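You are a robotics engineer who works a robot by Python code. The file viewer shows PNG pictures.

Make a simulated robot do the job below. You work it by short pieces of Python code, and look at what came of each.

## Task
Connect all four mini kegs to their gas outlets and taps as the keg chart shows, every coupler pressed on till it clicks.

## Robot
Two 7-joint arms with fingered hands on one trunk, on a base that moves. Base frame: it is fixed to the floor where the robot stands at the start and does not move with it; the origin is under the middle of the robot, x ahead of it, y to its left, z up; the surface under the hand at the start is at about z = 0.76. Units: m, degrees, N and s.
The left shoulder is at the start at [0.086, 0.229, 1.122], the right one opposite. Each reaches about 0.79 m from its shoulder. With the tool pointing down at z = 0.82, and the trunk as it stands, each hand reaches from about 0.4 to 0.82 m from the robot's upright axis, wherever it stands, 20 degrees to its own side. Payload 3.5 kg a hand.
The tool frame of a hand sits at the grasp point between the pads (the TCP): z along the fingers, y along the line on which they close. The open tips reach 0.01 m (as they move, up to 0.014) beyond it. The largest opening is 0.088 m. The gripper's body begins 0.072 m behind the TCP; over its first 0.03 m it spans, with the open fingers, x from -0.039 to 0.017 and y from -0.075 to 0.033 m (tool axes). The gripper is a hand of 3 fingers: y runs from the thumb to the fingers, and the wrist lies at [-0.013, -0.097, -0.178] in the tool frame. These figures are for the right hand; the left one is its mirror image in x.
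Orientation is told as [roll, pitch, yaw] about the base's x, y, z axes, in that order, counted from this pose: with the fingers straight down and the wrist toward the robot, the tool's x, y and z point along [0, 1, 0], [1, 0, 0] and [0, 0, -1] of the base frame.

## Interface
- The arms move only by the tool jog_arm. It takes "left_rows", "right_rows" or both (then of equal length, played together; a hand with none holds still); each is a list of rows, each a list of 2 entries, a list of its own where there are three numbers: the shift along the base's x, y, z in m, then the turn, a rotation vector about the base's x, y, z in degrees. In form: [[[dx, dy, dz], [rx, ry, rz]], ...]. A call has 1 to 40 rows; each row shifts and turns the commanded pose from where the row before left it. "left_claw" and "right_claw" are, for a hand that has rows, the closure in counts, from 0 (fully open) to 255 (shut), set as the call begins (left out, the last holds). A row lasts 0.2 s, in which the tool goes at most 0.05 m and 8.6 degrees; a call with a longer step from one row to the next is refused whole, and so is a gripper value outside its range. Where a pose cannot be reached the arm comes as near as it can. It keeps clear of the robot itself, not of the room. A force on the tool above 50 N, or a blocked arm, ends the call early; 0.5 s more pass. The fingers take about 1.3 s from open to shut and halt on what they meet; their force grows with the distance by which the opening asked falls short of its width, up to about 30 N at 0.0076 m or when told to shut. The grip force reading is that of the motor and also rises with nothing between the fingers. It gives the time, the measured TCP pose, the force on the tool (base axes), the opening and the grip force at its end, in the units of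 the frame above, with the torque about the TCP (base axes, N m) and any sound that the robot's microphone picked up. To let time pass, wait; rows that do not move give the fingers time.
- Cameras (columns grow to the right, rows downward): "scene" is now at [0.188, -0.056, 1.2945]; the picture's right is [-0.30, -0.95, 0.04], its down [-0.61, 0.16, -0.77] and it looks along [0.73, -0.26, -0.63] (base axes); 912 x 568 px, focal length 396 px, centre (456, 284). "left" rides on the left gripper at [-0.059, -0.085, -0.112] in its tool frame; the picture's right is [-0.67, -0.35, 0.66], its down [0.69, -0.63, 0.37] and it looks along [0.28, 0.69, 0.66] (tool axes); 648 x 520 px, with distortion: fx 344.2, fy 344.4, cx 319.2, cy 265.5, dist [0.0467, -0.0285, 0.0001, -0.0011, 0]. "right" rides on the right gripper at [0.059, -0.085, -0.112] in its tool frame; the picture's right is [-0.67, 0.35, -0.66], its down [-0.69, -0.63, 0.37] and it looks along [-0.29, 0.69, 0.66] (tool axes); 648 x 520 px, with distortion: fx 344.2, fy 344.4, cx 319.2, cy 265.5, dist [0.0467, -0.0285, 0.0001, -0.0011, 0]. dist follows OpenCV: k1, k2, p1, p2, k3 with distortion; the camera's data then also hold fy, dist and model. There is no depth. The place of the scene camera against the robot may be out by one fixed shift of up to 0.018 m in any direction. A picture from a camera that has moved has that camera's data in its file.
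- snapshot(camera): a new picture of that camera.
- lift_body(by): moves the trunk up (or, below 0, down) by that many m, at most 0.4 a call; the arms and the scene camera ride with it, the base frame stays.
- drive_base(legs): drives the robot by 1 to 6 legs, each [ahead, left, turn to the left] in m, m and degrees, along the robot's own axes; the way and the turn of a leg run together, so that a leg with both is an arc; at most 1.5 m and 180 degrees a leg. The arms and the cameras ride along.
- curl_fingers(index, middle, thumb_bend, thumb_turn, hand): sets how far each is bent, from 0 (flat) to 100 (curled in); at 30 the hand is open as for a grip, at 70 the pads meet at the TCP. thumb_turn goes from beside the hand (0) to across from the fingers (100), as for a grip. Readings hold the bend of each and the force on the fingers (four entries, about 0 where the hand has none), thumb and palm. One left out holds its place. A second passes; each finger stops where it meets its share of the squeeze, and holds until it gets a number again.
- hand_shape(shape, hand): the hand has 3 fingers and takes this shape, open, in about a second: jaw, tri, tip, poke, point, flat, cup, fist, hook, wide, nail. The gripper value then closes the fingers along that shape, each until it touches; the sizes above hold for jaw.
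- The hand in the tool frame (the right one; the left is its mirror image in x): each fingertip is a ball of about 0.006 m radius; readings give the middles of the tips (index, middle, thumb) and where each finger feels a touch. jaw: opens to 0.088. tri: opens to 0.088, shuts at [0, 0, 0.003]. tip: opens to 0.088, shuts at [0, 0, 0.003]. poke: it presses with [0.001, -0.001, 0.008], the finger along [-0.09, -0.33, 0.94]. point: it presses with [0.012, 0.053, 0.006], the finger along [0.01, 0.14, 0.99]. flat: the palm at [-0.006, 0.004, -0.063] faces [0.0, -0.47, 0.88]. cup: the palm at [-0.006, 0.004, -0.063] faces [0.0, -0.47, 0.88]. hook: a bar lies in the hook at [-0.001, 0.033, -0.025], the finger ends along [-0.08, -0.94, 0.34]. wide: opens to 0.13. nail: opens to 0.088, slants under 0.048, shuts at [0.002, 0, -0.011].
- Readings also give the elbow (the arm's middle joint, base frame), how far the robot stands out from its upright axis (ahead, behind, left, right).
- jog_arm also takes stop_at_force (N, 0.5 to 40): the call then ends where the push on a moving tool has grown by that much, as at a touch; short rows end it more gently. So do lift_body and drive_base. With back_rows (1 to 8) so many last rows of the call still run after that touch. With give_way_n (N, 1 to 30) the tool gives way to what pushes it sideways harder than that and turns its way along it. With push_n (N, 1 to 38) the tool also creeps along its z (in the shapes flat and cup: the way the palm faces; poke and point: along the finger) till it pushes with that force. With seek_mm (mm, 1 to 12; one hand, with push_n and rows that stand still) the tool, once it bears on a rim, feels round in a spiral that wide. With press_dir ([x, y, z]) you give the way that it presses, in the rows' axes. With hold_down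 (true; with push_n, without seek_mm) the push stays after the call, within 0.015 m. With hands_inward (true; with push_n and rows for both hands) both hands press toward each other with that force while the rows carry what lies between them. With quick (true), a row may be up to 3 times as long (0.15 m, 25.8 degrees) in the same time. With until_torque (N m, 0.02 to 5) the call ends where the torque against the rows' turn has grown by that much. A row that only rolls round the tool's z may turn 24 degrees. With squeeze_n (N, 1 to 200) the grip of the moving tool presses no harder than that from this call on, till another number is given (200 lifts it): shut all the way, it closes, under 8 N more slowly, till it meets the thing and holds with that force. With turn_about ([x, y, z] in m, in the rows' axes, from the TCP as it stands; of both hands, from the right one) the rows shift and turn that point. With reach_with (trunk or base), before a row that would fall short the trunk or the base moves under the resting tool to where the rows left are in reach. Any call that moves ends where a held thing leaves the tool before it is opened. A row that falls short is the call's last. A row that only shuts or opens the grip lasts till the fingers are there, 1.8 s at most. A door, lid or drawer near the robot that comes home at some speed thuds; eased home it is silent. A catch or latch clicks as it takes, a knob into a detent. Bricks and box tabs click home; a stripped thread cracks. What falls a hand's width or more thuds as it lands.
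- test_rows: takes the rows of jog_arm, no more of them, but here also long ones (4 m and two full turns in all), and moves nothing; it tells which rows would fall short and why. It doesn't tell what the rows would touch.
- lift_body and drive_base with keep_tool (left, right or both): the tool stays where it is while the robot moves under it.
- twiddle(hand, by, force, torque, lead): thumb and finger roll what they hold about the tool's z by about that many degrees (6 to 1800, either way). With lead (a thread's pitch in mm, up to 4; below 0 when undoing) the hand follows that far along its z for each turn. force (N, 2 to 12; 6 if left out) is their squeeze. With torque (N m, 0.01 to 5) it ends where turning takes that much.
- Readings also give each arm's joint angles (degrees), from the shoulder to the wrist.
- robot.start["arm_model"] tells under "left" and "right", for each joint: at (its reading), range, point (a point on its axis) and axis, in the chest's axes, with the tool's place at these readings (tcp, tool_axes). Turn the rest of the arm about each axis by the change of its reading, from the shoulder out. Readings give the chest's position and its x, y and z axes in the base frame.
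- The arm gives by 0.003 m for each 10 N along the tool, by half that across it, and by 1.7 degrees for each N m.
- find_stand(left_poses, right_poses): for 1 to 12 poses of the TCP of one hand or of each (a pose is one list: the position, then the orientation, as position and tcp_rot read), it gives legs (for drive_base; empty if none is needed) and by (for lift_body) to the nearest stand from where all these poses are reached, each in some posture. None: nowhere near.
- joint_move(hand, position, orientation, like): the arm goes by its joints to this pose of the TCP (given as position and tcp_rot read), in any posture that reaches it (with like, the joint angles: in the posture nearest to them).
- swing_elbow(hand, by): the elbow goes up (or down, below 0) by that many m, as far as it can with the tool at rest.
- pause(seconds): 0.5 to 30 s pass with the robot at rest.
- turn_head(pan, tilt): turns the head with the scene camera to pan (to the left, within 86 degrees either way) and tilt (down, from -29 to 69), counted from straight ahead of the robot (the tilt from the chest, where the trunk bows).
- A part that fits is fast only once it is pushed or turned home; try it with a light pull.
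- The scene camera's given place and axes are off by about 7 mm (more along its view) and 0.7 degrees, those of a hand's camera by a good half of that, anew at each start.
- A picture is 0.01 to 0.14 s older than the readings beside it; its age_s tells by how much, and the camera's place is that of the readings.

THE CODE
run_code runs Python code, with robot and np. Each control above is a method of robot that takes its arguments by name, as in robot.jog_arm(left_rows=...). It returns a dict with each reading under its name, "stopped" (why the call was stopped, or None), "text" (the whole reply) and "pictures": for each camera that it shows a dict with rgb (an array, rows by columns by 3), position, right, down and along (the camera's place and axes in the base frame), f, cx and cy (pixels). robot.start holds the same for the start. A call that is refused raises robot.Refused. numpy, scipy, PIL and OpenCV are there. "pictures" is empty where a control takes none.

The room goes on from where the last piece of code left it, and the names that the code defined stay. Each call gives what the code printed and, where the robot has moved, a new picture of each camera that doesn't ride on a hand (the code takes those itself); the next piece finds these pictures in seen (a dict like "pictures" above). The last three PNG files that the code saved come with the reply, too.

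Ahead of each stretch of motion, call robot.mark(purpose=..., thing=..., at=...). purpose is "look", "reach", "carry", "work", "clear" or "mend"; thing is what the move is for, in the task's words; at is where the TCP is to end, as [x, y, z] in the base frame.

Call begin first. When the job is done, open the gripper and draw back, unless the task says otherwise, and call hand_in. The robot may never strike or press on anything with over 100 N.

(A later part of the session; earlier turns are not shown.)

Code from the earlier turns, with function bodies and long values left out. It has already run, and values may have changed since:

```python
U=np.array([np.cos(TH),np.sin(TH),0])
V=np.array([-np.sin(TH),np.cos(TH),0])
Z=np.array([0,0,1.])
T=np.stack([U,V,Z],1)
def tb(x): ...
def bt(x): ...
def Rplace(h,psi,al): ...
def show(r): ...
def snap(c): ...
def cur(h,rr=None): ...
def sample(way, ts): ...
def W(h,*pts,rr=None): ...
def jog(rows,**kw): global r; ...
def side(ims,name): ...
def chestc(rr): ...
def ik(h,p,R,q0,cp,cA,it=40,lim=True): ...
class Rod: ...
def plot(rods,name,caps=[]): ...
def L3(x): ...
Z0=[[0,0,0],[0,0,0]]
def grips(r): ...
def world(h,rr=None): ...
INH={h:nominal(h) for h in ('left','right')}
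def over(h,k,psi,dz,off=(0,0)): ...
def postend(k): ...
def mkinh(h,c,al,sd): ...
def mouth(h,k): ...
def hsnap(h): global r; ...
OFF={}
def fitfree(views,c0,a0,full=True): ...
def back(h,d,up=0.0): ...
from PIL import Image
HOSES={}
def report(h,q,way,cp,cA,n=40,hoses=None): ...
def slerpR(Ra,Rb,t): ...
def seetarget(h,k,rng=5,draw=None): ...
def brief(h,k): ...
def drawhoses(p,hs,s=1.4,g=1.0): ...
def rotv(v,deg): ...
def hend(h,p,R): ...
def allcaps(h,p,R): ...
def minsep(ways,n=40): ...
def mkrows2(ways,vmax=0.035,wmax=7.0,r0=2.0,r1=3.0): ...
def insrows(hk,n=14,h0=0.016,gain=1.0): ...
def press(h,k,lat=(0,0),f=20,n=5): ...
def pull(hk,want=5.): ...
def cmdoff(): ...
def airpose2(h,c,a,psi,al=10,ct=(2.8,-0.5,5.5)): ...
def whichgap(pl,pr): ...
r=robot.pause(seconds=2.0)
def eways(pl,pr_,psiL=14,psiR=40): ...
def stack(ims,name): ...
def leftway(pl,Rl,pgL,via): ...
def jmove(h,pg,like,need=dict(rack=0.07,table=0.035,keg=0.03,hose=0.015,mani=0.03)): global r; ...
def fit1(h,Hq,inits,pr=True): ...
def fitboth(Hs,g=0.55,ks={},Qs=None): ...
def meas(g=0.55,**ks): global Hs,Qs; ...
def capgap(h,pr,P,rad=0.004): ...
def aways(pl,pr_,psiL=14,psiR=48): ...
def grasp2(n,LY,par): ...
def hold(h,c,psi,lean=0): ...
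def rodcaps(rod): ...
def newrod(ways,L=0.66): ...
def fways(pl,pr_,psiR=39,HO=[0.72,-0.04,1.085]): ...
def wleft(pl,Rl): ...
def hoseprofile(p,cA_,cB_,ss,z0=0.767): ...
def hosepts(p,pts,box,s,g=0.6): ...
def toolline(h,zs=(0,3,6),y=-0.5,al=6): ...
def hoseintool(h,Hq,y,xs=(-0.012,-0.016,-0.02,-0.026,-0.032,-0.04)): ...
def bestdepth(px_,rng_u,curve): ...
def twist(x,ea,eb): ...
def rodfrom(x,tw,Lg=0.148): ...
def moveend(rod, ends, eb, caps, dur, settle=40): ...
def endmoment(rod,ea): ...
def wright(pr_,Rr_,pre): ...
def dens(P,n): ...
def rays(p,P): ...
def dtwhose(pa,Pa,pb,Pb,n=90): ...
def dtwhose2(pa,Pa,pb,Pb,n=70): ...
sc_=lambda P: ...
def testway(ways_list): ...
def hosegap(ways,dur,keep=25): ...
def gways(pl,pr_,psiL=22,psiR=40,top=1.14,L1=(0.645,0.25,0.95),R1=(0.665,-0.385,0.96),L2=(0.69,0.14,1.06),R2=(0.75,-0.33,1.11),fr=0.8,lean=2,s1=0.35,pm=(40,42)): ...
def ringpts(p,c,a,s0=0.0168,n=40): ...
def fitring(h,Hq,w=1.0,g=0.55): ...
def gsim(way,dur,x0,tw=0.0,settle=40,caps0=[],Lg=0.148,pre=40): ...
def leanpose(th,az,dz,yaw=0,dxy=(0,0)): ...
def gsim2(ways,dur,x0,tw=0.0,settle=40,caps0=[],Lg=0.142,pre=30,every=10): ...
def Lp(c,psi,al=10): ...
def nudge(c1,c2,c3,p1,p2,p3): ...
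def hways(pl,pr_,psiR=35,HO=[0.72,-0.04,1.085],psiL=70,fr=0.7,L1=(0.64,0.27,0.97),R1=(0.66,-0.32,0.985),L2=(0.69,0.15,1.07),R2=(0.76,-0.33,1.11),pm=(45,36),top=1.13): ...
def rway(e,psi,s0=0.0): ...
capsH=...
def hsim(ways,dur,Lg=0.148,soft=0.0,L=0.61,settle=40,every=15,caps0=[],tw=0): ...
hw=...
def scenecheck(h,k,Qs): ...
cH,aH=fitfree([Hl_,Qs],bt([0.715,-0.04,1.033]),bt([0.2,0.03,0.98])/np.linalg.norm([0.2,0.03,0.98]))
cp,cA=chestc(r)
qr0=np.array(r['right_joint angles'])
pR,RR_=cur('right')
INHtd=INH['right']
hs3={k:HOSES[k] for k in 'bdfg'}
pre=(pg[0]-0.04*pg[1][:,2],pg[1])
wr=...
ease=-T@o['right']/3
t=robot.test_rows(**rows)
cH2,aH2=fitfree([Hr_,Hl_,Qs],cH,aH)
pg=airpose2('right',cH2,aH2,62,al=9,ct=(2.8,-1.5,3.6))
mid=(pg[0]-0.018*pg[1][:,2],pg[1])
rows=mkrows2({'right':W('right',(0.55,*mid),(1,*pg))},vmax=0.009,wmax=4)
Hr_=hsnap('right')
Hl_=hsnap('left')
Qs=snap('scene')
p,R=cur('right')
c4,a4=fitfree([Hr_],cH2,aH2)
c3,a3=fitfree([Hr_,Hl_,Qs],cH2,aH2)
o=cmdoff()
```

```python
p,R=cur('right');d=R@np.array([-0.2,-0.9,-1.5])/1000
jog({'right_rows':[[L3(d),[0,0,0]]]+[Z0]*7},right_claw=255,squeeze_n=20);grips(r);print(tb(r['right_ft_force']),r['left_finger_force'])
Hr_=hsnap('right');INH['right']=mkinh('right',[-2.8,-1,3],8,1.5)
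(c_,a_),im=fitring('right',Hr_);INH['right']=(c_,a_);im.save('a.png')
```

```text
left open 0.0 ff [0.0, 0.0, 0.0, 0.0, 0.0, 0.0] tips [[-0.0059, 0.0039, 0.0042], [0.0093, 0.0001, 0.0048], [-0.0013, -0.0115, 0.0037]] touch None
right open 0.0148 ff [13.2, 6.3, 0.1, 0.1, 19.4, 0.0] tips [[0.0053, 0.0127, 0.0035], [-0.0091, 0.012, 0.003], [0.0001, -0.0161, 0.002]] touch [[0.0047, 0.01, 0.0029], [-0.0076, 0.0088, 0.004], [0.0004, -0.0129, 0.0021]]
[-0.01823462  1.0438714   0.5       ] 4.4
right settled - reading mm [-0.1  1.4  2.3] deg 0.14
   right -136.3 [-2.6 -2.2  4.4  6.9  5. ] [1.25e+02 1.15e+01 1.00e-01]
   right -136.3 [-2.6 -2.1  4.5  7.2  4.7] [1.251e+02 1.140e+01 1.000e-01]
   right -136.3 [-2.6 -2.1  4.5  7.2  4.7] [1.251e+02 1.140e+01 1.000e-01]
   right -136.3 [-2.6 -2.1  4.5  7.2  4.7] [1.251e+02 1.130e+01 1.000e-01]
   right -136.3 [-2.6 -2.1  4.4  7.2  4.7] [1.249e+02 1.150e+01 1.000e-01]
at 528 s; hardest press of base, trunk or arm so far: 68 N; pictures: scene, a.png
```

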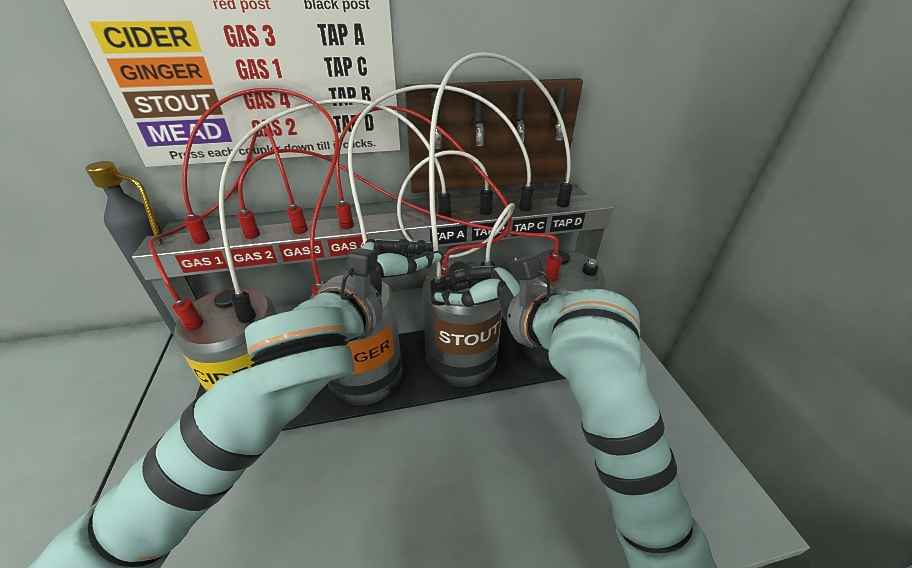

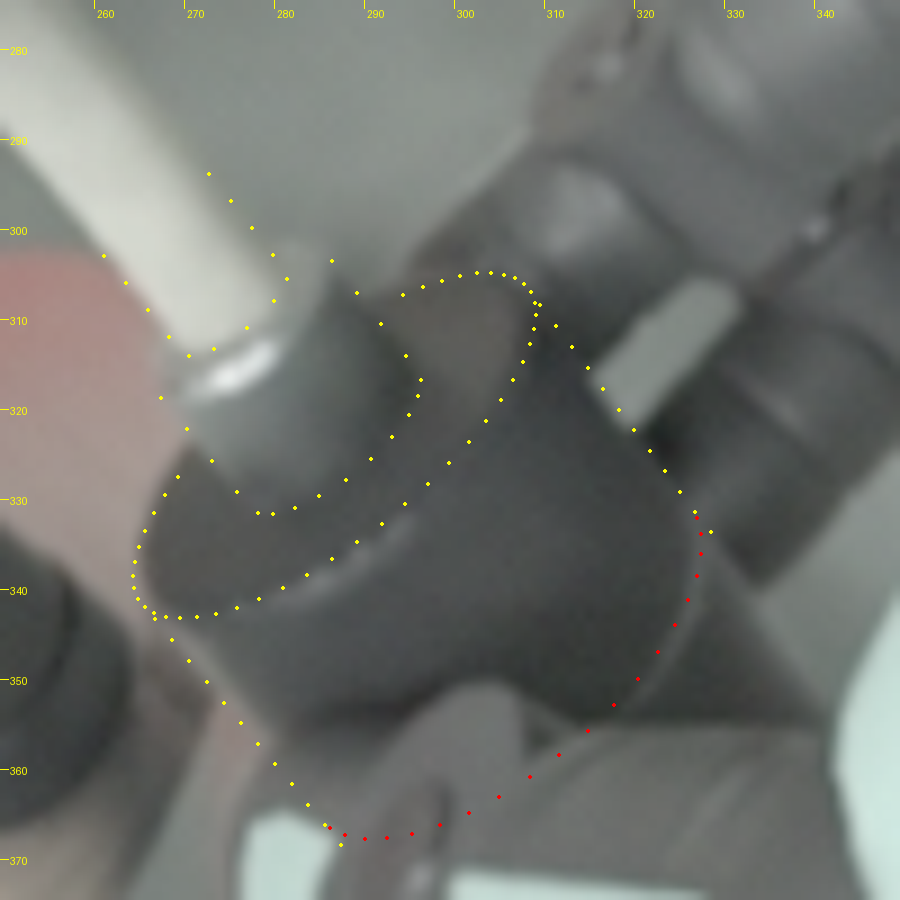

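```python
INH['right']=mkinh('right',[-2.6,-1.9,4.2],7.2,2.0);cW,aW=world('right');pL,RL_=cur('left');pR,RR_=cur('right');INHr=INH['right']
import copy
def hstate(Lg=0.148):
    INH['left']=mkinh('left',[1+49*np.cos(np.radians(9)),-4.3,4.6+49*np.sin(np.radians(9))],9,0);INH['right']=mkinh('right',[-2.6,-0.8,1.8],8.7,0)
    n=280;S_={h:sample(w,np.linspace(0,1,n)) for h,w in hw.items()};S_={h:(P,Rs.as_matrix()) for h,(P,Rs) in S_.items()}
    e={h:hend(h,S_[h][0][0],S_[h][1][0]) for h in hw};rod=Rod(e['left'][0],e['right'][0],Lg=Lg,L=0.66)
    for i in range(n): e={h:hend(h,S_[h][0][i],S_[h][1][i]) for h in hw};rod.step(e['left'],e['right'],capsH)
    INH['right']=INHr;eL=e['left'];eR=e['right'];tD=postend('TD');eL2=hend('right',pR,RR_)
    def mix(a,b,s):
        ax=a[1]*(1-s)+b[1]*s;ax/=np.linalg.norm(ax);y=a[2]-ax*(ax@a[2]);return (a[0]*(1-s)+b[0]*s,ax,y/np.linalg.norm(y))
    for i in range(120): s=min(1,i/40);ea=mix(eL,eL2,s);eb=mix(eR,tD,s);rod.step(ea,eb,capsG)
    return rod,ea,eb
capsG=capsH+[(HOSES['g'][i],HOSES['g'][i+3],0.004) for i in range(0,57,3)]
rod0,ea0,eb0=hstate();print('twist',rod0.tw,np.round(rod0.x[::5],2).tolist())
Qs=snap('scene');drawhoses(Qs,[rod0.x],2.0).crop((600,40,1400,700)).save('b.png')
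yl=RR_.T@(T@ea0[2])
def msim(way,dur,settle=120,every=20,Lg=None):
    rod=copy.deepcopy(rod0);n=int(dur/0.02);P,Rs=sample(way,np.linspace(0,1,n));Rs=Rs.as_matrix();o=[]
    if Lg: rod.EI=Lg**3*9.81;rod.GJ=0.7*rod.EI
    for j,i in enumerate(list(range(n))+[n-1]*settle):
        e=hend('right',P[i],Rs[i]);rod.step((e[0],e[1],tb(Rs[i]@yl)),eb0,allcaps('right',P[i],Rs[i])+capsG)
        if j%every==every-1: o.append(rod.x.copy())
    return o
def mway(psiM,lean=0,az=90):
    pe,Re=over('right','MB',psiM,0.023);Lq=rotv(np.cross(Z,np.cos(np.radians(az))*U+np.sin(np.radians(az))*V),lean)
    return [(0,pR,RR_),(0.33,bt([0.712,-0.15,1.045]),Lq@slerpR(RR_,Re,0.45)),(0.66,bt([0.742,-0.288,1.035]),Lq@slerpR(RR_,Re,0.9)),(0.86,pe+T@np.array([-0.014,0.0,0.008]),slerpR(Re,Lq@Re,0.5)),(1,pe,Re)]
outs=[]
for psiM,lean in ((35,0),(35,10),(45,0),(22,0)):
    o=msim(mway(psiM,lean),3.0);outs.append(o[-1]);print(psiM,lean,'v',np.round([x[15,1] for x in o],2),'end',np.round(o[-1][15],2))
plot(outs+[rod0.x],'a.png')
```

```text
twist 1.6340216382669843 [[0.71, -0.04, 1.05], [0.78, -0.03, 1.13], [0.88, -0.03, 1.17], [0.97, -0.09, 1.19], [1.0, -0.19, 1.19], [0.97, -0.28, 1.15], [0.94, -0.32, 1.06]]
35 0 v [-0.09 -0.09 -0.11 -0.12 -0.12 -0.12 -0.12 -0.12 -0.12 -0.12 -0.12 -0.12
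 -0.12] end [ 1.   -0.12  1.09]
35 10 v [-0.09 -0.09 -0.1  -0.1  -0.11 -0.11 -0.13 -0.12 -0.12 -0.12 -0.12 -0.12
 -0.12] end [ 1.   -0.12  1.09]
45 0 v [-0.09 -0.09 -0.11 -0.11 -0.12 -0.11 -0.12 -0.12 -0.12 -0.12 -0.12 -0.12
 -0.12] end [ 0.99 -0.12  1.09]
22 0 v [-0.09 -0.09 -0.11 -0.11 -0.12 -0.12 -0.13 -0.12 -0.12 -0.12 -0.12 -0.12
 -0.12] end [ 1.   -0.12  1.09]
at 528 s; hardest press of base, trunk or arm so far: 68 N; pictures: b.png, a.png
```

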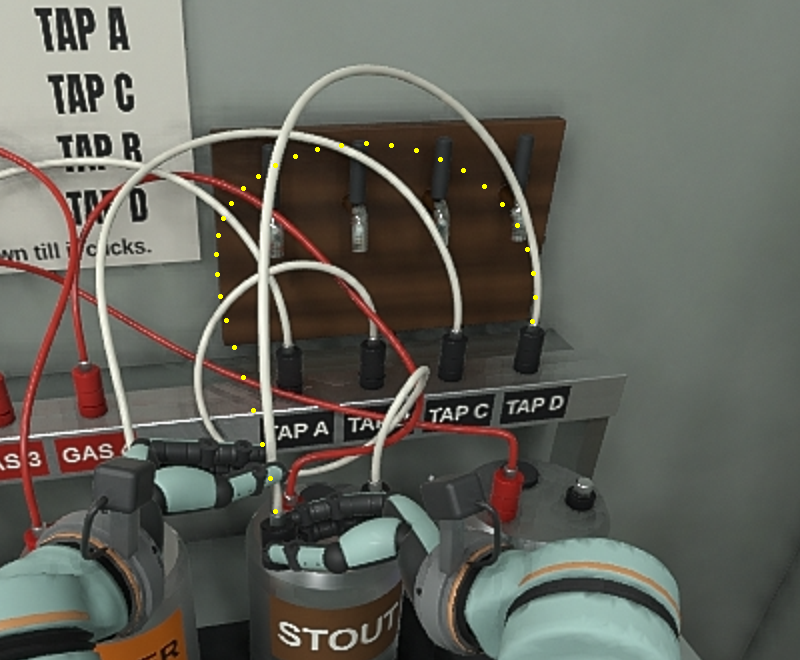

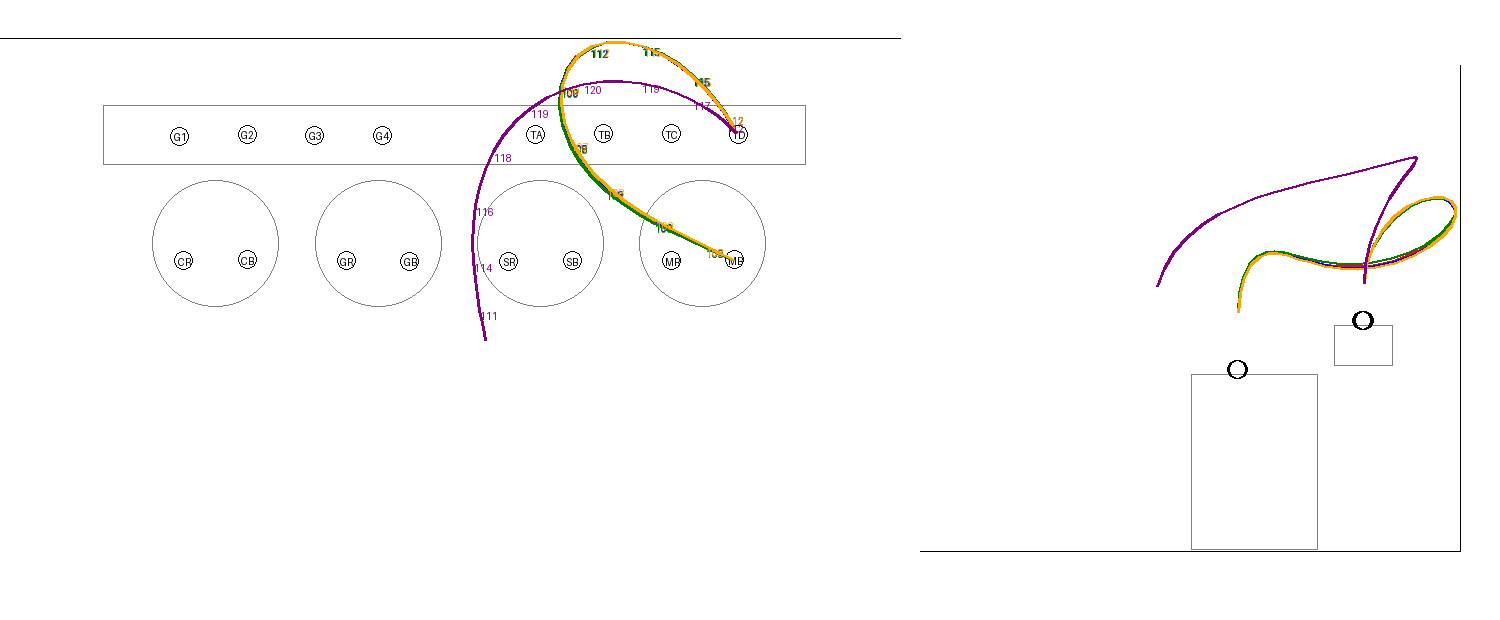

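```python
cp,cA=chestc(r);INH['right']=mkinh('right',[-2.2,-1.8,4.4],8,0.0)
wm=mway(32,5,az=60)
wlr=[(0,pL,RL_),(0.3,pL-0.05*RL_[:,2]+0.003*Z,RL_),(1,bt([0.645,0.15,1.075]),Rplace('left',55,9))]
report('right',np.array(r['right_joint angles']),wm+[],cp,cA,hoses=hs3);report('left',np.array(r['left_joint angles']),wlr,cp,cA,hoses={k:HOSES[k] for k in 'aeg'})
rl=mkrows2({'left':wlr},vmax=0.022,wmax=5)['left_rows'];rr=mkrows2({'right':wm},vmax=0.03,wmax=6)['right_rows']
rl=[Z0]*2+rl;rr=[Z0]*4+rr;n=max(len(rl),len(rr));rows={'left_rows':rl+[Z0]*(n-len(rl)),'right_rows':rr+[Z0]*(n-len(rr))};print(n)
t=robot.test_rows(**rows);print(t['text'][:60]);assert t['text'].startswith('every')
robot.mark(purpose='carry',thing='black coupler of the Mead tap line to the black post of the Mead keg',at=L3(wm[-1][1]))
jog(rows,left_claw=160);show(r);grips(r)
Hr_=hsnap('right');Qs=snap('scene');(c_,a_),im=fitring('right',Hr_);INH['right']=(c_,a_);mouth('right','MB');print('tilt',np.round(np.degrees(tb(world('right')[1])[:2]),1));dR=seetarget('right','MB',draw='c.png')
side([im,scenecheck('right','MB',Qs)],'a.png')
```

```text
right end q [ 28.  22.  20.  99.  34. -45.  91.] err 0.000 limit margin [ 88.  35. 127.  16. 116.  78.  61.] {'table': '0.027@0.00', 'handtable': '0.207@1.00', 'rack': '0.102@0.72', 'keg': '0.029@1.00', 'mani': '0.089@1.00', 'hose': '0.044@0.54'}
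left end q [ 28.  30. -24. 139.  20. -78. 144.] err 0.000 limit margin [ 94.  37. 112.   5. 138.  86.  28.] {'table': '0.060@0.92', 'handtable': '0.278@1.00', 'rack': '1.000@0.00', 'keg': '0.108@0.00', 'mani': '0.166@0.00', 'hose': '0.060@0.08'}
18
every row is in reach
left fingertips at the last pose, as n
t 533.1 stopped None
left uvz [0.6459 0.1497 1.0771] rot [-81.0, 0.0, 17.1] F [ 0.3 -0.1  0.2] open 0.0312 grip 0.0 elbow [0.336 0.449 0.908] q [28.6, 30.0, -23.5, 139.5, 20.4, -77.9, 143.5]
right uvz [ 0.8025 -0.3183  1.0057] rot [81.7, 0.2, -75.7] F [0.  0.  0.5] open 0.0134 grip 20.2 elbow [ 0.334 -0.26   0.898] q [28.0, 20.8, 20.9, 98.5, 34.8, -46.0, 89.4]
   left joints allow a turn about the tool's z of: [310.0, -40.0]
   right joints allow a turn about the tool's z of: [130.0, -110.0]
   trunk travel left (down, up): [-0.229, 0.226]
   robot x, y, heading: [0.1597, 0.0372, -17.5]
   stands out: [0.679, 0.257, 0.425, 0.47]
   chest position: [0.1851, 0.0088, 1.1552]
   hardest press of base, trunk or arm so far: 68 N
   stops so far: 3
left open 0.0312 ff [0.0, 0.1, 0.0, 0.0, 0.0, 0.1] tips [[-0.0056, 0.0227, 0.0029], [0.0094, 0.0226, 0.0045], [0.0003, -0.0225, 0.0031]] touch None
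right open 0.0134 ff [14.2, 5.1, 0.1, 0.0, 19.6, 0.0] tips [[0.0059, 0.0121, 0.0042], [-0.0108, 0.0113, 0.0025], [0.0014, -0.0177, 0.0019]] touch [[0.0056, 0.009, 0.0039], [-0.0103, 0.0084, 0.0044], [0.0011, -0.0126, 0.0032]]
right settled - reading mm [0.4 2.6 0.7] deg 0.08
   right -133.7 [-2.9 -2.1  5.4  8.4  1.9] [123.   11.5   0.4]
   right -133.7 [-2.9 -2.1  5.4  8.3  1.9] [123.   11.5   0.4]
   right -133.7 [-2.9 -2.1  5.5  8.4  1.9] [123.   11.5   0.4]
   right -133.7 [-2.9 -2.1  5.4  8.3  1.9] [123.   11.5   0.4]
   right -133.7 [-2.9 -2.1  5.4  8.5  1.8] [123.   11.5   0.4]
right MB mouth - collar top, mm [ 1.7  2.8 22.5]
tilt [ 0.9 -1.8]
MB seen off by du,dv mm [-0.1  1.2] px (np.float64(-1.5), np.float64(2.0)) pts 23 score 25
at 533 s; hardest press of base, trunk or arm so far: 68 N; pictures: scene, c.png, a.png
```

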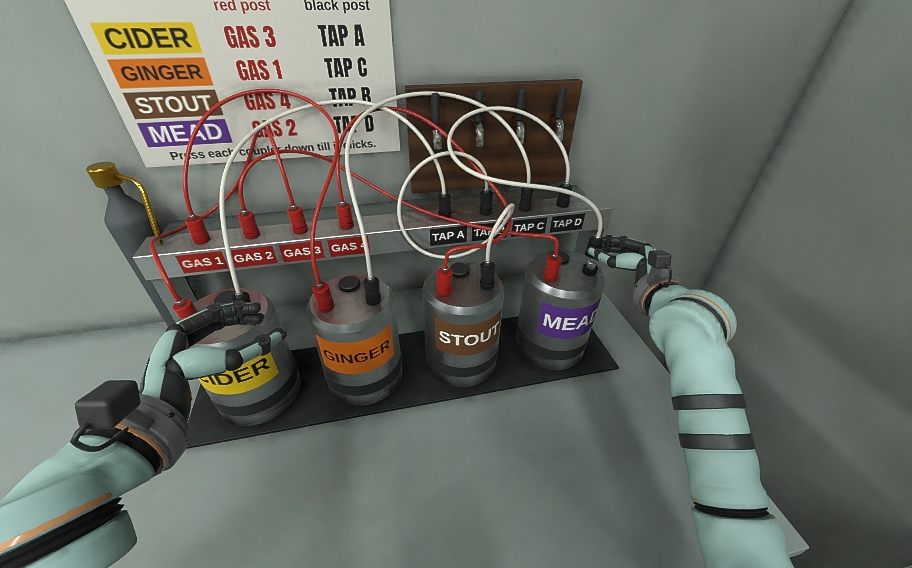

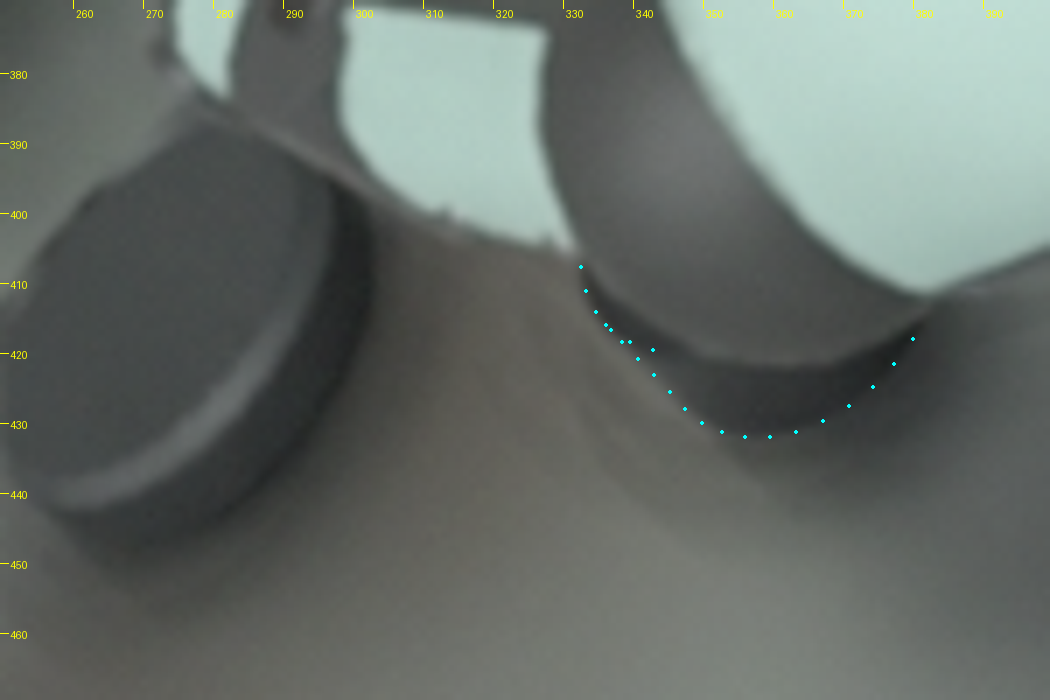

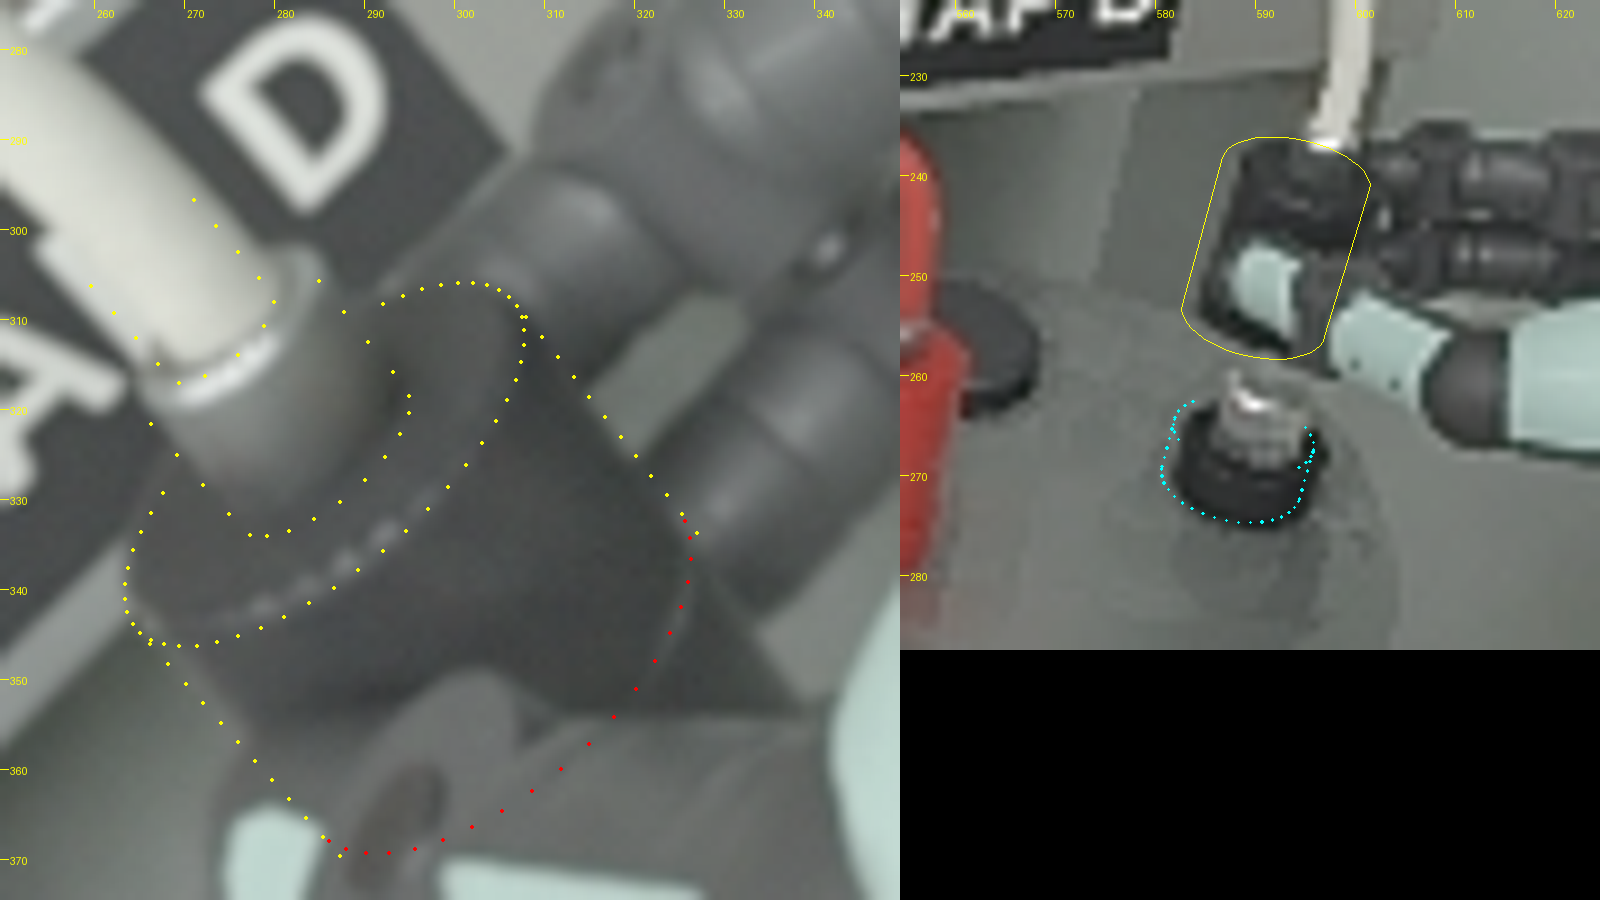

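```python
print({k:np.round(np.array(v)*1000,1) for k,v in OFF.items()})
OFF['MB']=np.array(dR)
rows=insrows({'right':'MB'},n=11,gain=0.7,h0=0.017)
print(np.round(tb(np.sum([x[0] for x in rows['right_rows']],0))*1000,1),np.sum([x[1] for x in rows['right_rows']],0))
robot.mark(purpose='work',thing='black coupler onto the tap post of the MEAD keg',at=L3(cur('right')[0]-0.03*Z))
jog(rows,stop_at_force=6);brief('right','MB')
Hq=hsnap('right');ca,im=fitring('right',Hq)
Qs=snap('scene')
side([im,scenecheck('right','MB',Qs)],'/tmp/a.png') if False else None
im.save('/tmp/a.png');scenecheck('right','MB',Qs).save('/tmp/b.png')
mouth('right','MB')
```

```text
{'MR': array([0.3, 0.5]), 'G2': array([-0.8,  0. ]), 'CR': array([-0.9, -0.1]), 'G3': array([-0.7,  0.8]), 'G4': array([-1.2, -0.3]), 'SR': array([-0.2, -0.9]), 'CB': array([-1.6, -0.7]), 'TA': array([-0.9,  0.6]), 'G1': array([0.3, 0.4]), 'GR': array([-1.7,  0.8]), 'TB': array([-1. , -0.3]), 'SB': array([-0.7,  1.1]), 'GB': array([-1.2, -1.4]), 'TC': array([-2.,  1.]), 'TD': array([-1.4,  0.3])}
[ -2.2  -0.9 -19.6] [-2.7806944  -0.58517619 -0.00411839]
right MB mouth - collar top, mm [-1.4 -1.   5. ]
   stopped None F [-2.2 -0.3  4.3] open 0.0128 [] touch [[0.0076, 0.0092, 0.003], [-0.0101, 0.0087, 0.0032], [0.0014, -0.0137, 0.0024]]
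right settled - reading mm [-0.7 -0.1 -0.5] deg 0.12
   right -133.3 [-1.5 -2.6  5.4  9.3  1.2] [124.8   9.8   0.7]
   right -133.3 [-1.5 -2.6  5.4  9.3  1.2] [124.8   9.8   0.7]
   right -133.3 [-1.5 -2.6  5.4  9.4  1.2] [124.8   9.8   0.7]
   right -133.3 [-1.5 -2.6  5.4  9.4  1.1] [124.8   9.8   0.7]
   right -133.2 [-1.5 -2.6  5.4  9.4  1.1] [124.8   9.9   0.7]
right MB mouth - collar top, mm [-2.  -1.1  4.6]
at 537 s; hardest press of base, trunk or arm so far: 68 N; pictures: scene, a.png, b.png
```

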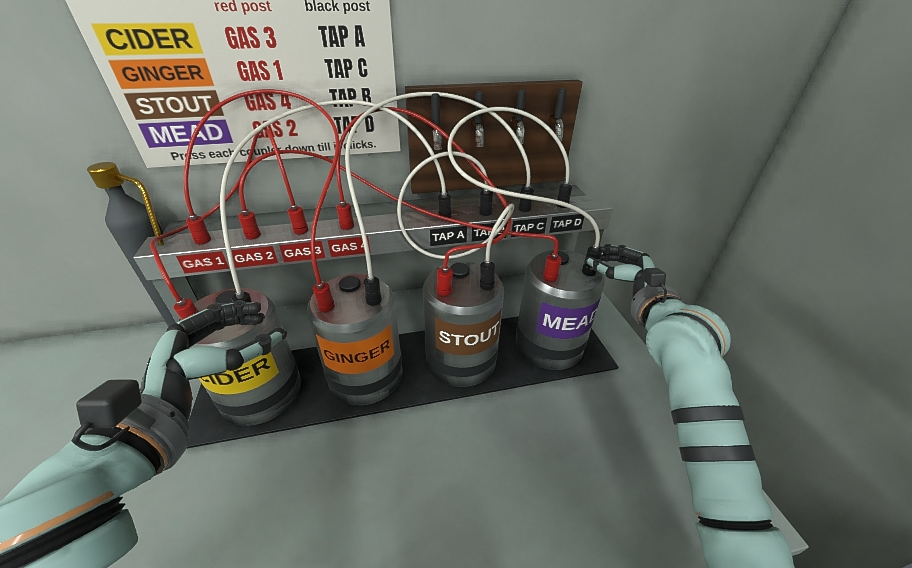

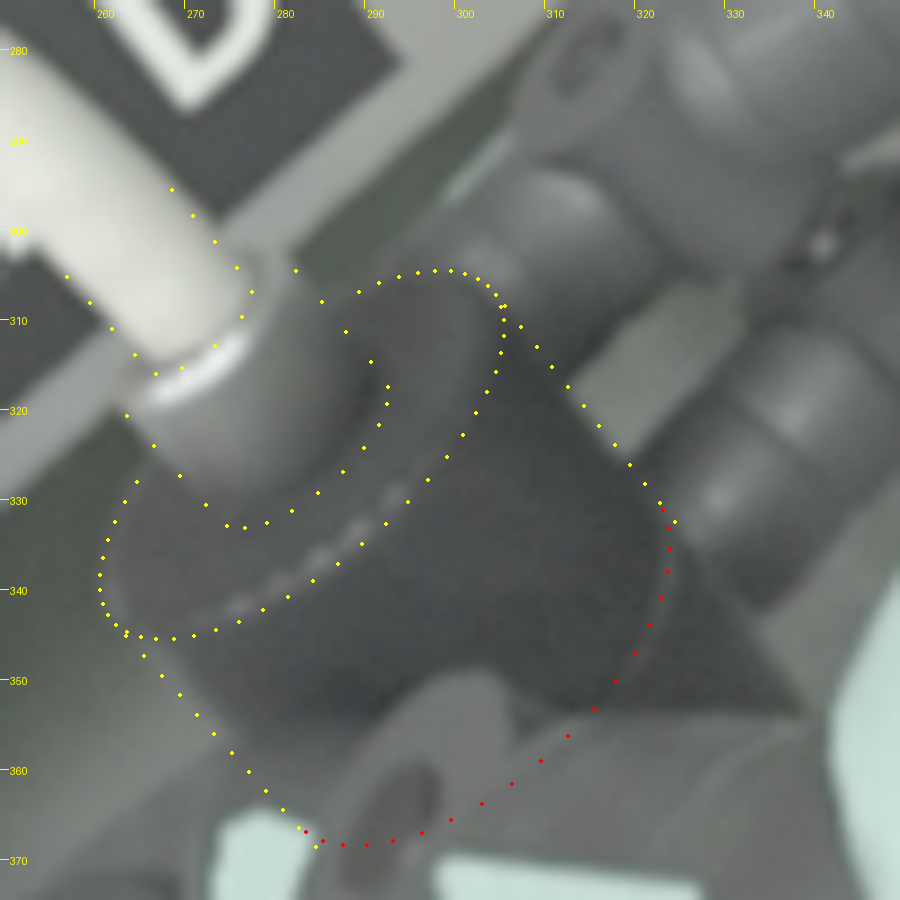

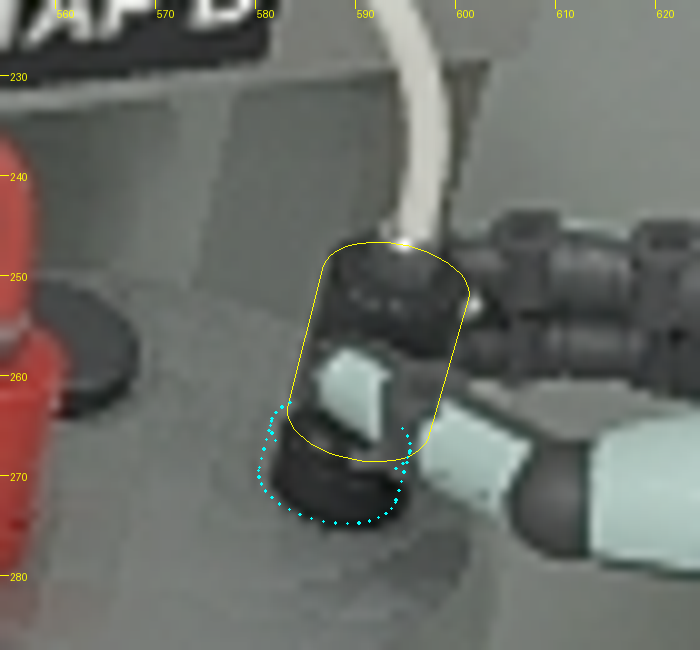

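```python
INH['right']=ca
ok=press('right','MB',(-0.0005,0),f=21,n=8);print(ok);show(r)
Hq=hsnap('right');ca,im=fitring('right',Hq)
Qs=snap('scene')
im.save('/tmp/a.png');INH['right']=ca;scenecheck('right','MB',Qs).save('/tmp/b.png')
mouth('right','MB')
```

```text
right MB mouth - collar top, mm [-2.3 -3.1 -5.5]
   stopped None F [ 0.1 -0.4 17.9] open 0.0137 ['heard: snap'] touch [[0.0021, 0.0103, 0.0047], [-0.0084, 0.0082, 0.0044], [0.0044, -0.0129, 0.003]]
True
t 538.7 stopped None
left uvz [0.643  0.1514 1.0778] rot [-81.1, 0.0, 17.1] F [-0.2 -0.8 -0.6] open 0.0312 grip 0.0 elbow [0.336 0.45  0.908] q [28.8, 30.0, -23.5, 139.1, 20.4, -77.7, 143.4]
right uvz [ 0.7981 -0.3213  0.9772] rot [82.3, -3.3, -75.6] F [ 0.1 -0.4 17.9] open 0.0137 grip 20.3 elbow [ 0.317 -0.258  0.89 ] q [25.0, 20.8, 19.2, 94.8, 34.2, -35.1, 82.3]
   right joints allow a turn about the tool's z of: [140.0, -100.0]
   trunk travel left (down, up): [-0.229, 0.226]
   robot x, y, heading: [0.1597, 0.0372, -17.5]
   stands out: [0.674, 0.257, 0.426, 0.472]
   chest position: [0.1813, 0.0113, 1.1543]
   heard: snap
   hardest press of base, trunk or arm so far: 68 N
   stops so far: 3
right settled - reading mm [-0.5  2.   1.1] deg 0.13
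   right -91.7 [-2.8 -2.2  3.9 -3.3  9.2] [88.2  4.3  0.4]
   right -90.5 [-2.8 -2.2  4.7 -0.2  8.1] [89.2  2.2  0.5]
   right -90.2 [-1.4 -2.   3.8  2.4  5.4] [86.9  4.6  0.6]
   right -90.2 [-1.4 -2.   3.8  2.3  5.4] [86.9  4.6  0.6]
   right -89.3 [-1.4 -2.   4.4  4.3  5.2] [87.2  3.4  0.6]
right MB mouth - collar top, mm [-7.5 -2.3 -5.1]
at 539 s; hardest press of base, trunk or arm so far: 68 N; pictures: scene, a.png, b.png
```

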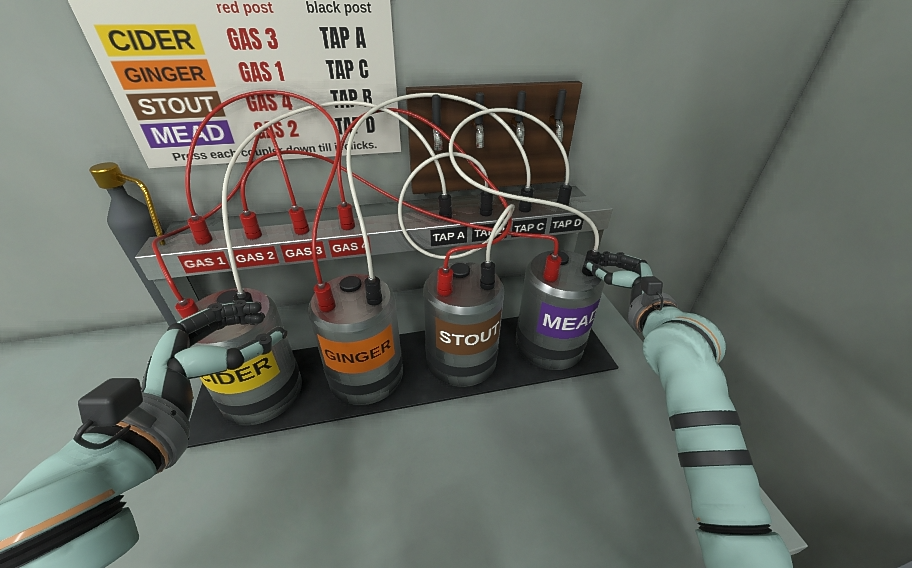

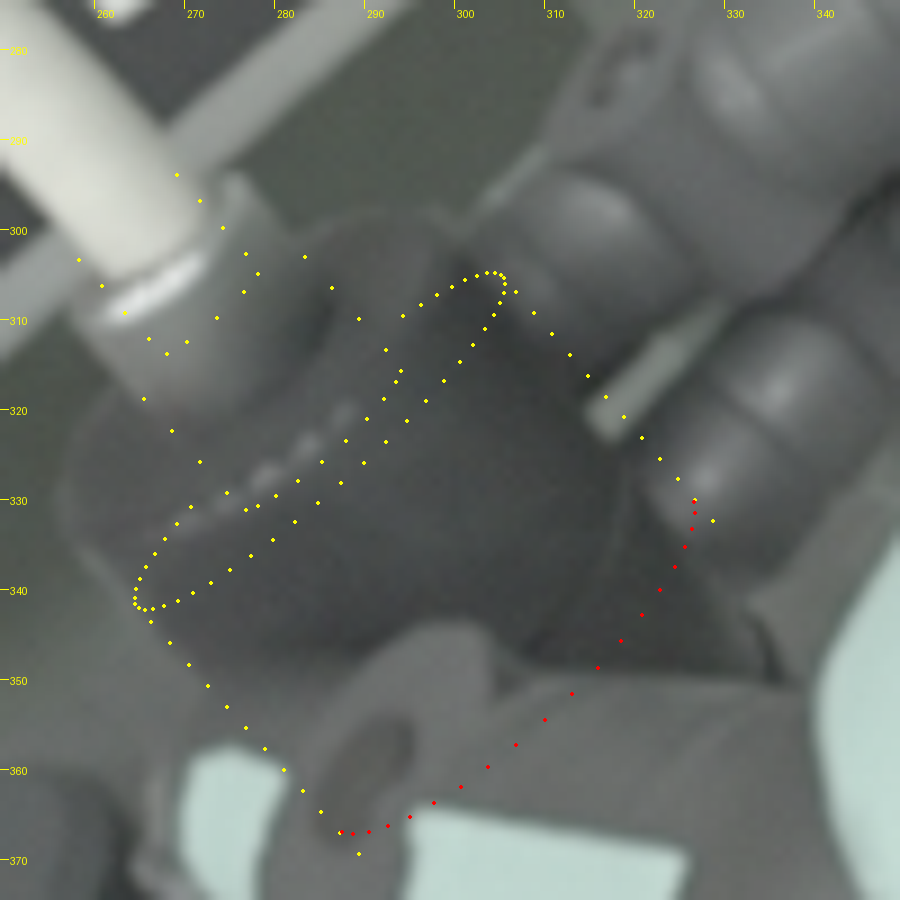

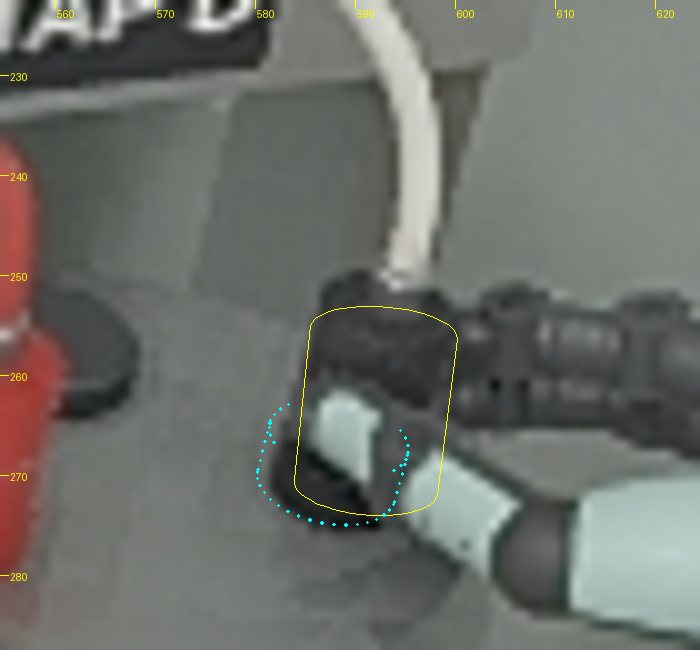

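```python
z0=cur('right')[0][2]
pull({'right':'MB'},want=5.5);print(np.round((cur('right')[0][2]-z0)*1000,1));show(r)
Qs=snap('scene');scenecheck('right','MB',Qs).save('/tmp/b.png')
```

```text
right MB mouth - collar top, mm [-6.9 -4.8 -1.9]
   stopped None F [-4.1  1.2 -6.9] open 0.0121 [] touch [[0.0084, 0.0073, 0.0042], [-0.0088, 0.0077, 0.0035], [0.0015, -0.0153, 0.0035]]
   mean force [-2.99, 2.41, -7.29]
3.2
t 540.1 stopped None
left uvz [0.6456 0.1504 1.0758] rot [-81.0, 0.0, 17.1] F [-0.4  0.3 -0.5] open 0.0312 grip 0.0 elbow [0.334 0.447 0.908] q [28.7, 30.0, -23.3, 139.6, 20.6, -78.0, 143.5]
right uvz [ 0.7986 -0.3218  0.9815] rot [81.4, -2.7, -75.6] F [-4.1  1.2 -6.9] open 0.0121 grip 20.1 elbow [ 0.32  -0.261  0.889] q [25.3, 20.6, 19.8, 96.7, 34.2, -38.8, 84.1]
   right joints allow a turn about the tool's z of: [140.0, -110.0]
   trunk travel left (down, up): [-0.229, 0.225]
   robot x, y, heading: [0.1596, 0.0372, -17.5]
   stands out: [0.674, 0.257, 0.425, 0.473]
   chest position: [0.185, 0.0075, 1.1544]
   hardest press of base, trunk or arm so far: 68 N
   stops so far: 3
at 540 s; hardest press of base, trunk or arm so far: 68 N; pictures: scene, b.png
```

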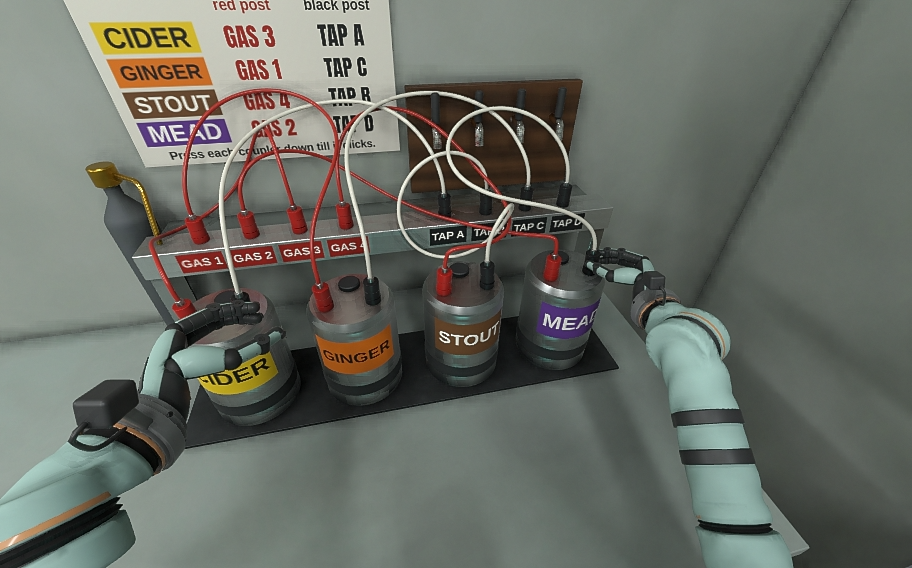

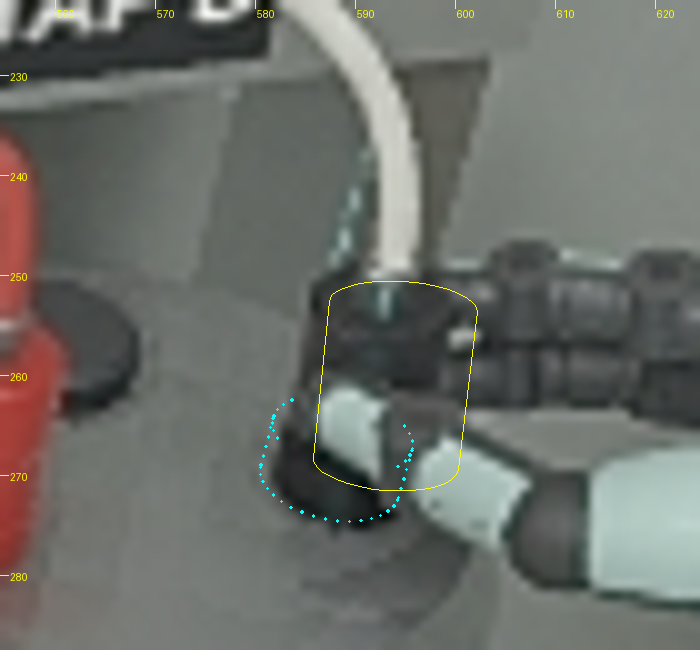

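```python
cmdoff()
cp,cA=chestc(r)
for end,psi in (((0.70,-0.275,1.05),22),((0.69,-0.265,1.06),20),((0.70,-0.28,1.04),26)):
    way=W('right',(0.22,*back('right',0.028,0.008)),(1,bt(np.array(end)),Rplace('right',psi,8)))
    report('right',r['right_joint angles'],way,cp,cA,hoses=hs3)
    testway([({'right':way},8)])
```

```text
left aim - actual mm [-0.6 -0.3  0.8]
right aim - actual mm [1.2 2.5 2.8]
right end q [ 21.   3.  22. 130.  19. -69. 101.] err 0.000 limit margin [ 86.  26. 122.  14. 126.  95.  71.] {'table': '0.036@1.00', 'handtable': '0.181@0.00', 'rack': '0.103@0.21', 'keg': '0.005@0.00', 'mani': '0.092@0.00', 'hose': '0.056@0.00'}
every row is in reach
right fingertips at the last pose, as now bent (base frame): [[0.59, -0.482, 1.06], [0.587, -0.483, 1.043], [0.586, -0.454, 1.053]]
right end q [ 22.  -1.  21. 134.  15. -72. 102.] err 0.000 limit margin [ 86.  22. 122.  10. 126.  92.  70.] {'table': '0.035@1.00', 'handtable': '0.181@0.00', 'rack': '0.103@0.21', 'keg': '0.005@0.00', 'mani': '0.092@0.00', 'hose': '0.056@0.00'}
every row is in reach
right fingertips at the last pose, as now bent (base frame): [[0.584, -0.47, 1.07], [0.58, -0.471, 1.053], [0.581, -0.442, 1.063]]
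right end q [ 19.   8.  23. 128.  26. -66. 100.] err 0.000 limit margin [ 84.  31. 122.  16. 126.  98.  72.] {'table': '0.041@0.00', 'handtable': '0.181@0.00', 'rack': '0.103@0.23', 'keg': '0.005@0.00', 'mani': '0.092@0.00', 'hose': '0.056@0.00'}
every row is in reach
right fingertips at the last pose, as now bent (base frame): [[0.59, -0.486, 1.05], [0.587, -0.488, 1.033], [0.584, -0.459, 1.043]]
at 540 s; hardest press of base, trunk or arm so far: 68 N; pictures: scene
```

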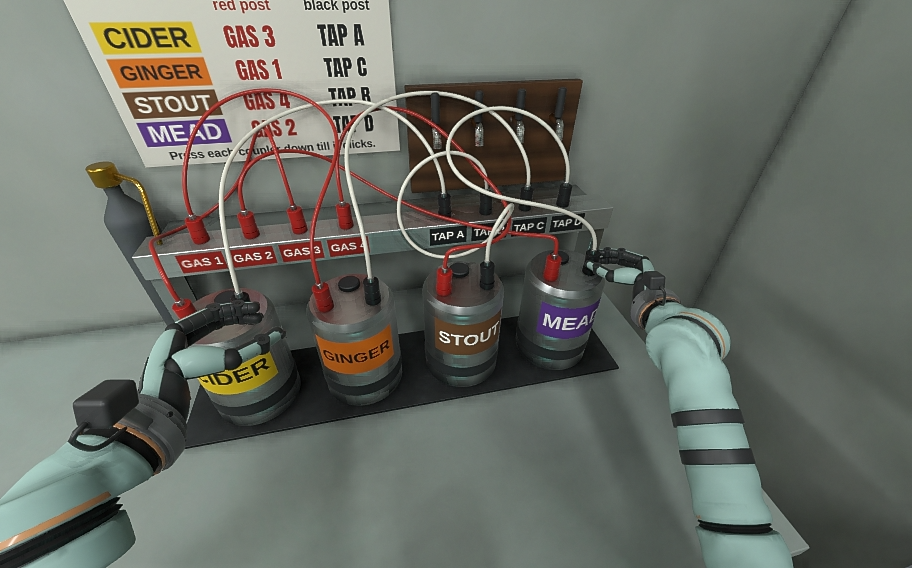

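```python
end=bt(np.array((0.70,-0.272,1.055)))
robot.mark(purpose='clear',thing='black coupler on the MEAD keg',at=L3(end))
d=bt(np.array([-0.0004,-0.0004,-0.001]))
jog({'right_rows':[[L3(d),[0,0,0]]]*3},right_claw=155)
print(r['stopped'],r['right_opening'],np.round(tb(r['right_ft_force']),1),r.get('right_touch'),[l for l in r['text'].split('\n') if 'heard' in l])
if r['right_opening']>0.024 and np.linalg.norm(r['right_ft_force'])<3:
    way=W('right',(0.25,*back('right',0.028,0.008)),(1,end,Rplace('right',22,8)))
    jog(mkrows2({'right':way},vmax=0.025));show(r)
```

```text
None 0.0331 [ 0.   0.2 -0.1] None []
t 543.5 stopped None
left uvz [0.6456 0.1508 1.0754] rot [-81.0, 0.0, 17.1] F [-1.1 -0.2  1. ] open 0.0312 grip 0.0 elbow [0.331 0.445 0.91 ] q [28.6, 30.0, -23.5, 139.3, 20.3, -77.8, 143.4]
right uvz [ 0.6992 -0.2721  1.0556] rot [81.9, 0.1, -85.8] F [ 0.9 -0.8  0.4] open 0.0342 grip 0.1 elbow [ 0.286 -0.209  0.862] q [19.5, 10.0, 17.5, 130.6, 17.6, -70.1, 111.2]
   right joints allow a turn about the tool's z of: [160.0, -310.0]
   trunk travel left (down, up): [-0.229, 0.225]
   robot x, y, heading: [0.1597, 0.0372, -17.5]
   stands out: [0.578, 0.257, 0.425, 0.416]
   chest position: [0.1837, 0.009, 1.1548]
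   hardest press of base, trunk or arm so far: 68 N
   stops so far: 3
at 543 s; hardest press of base, trunk or arm so far: 68 N; pictures: scene
```

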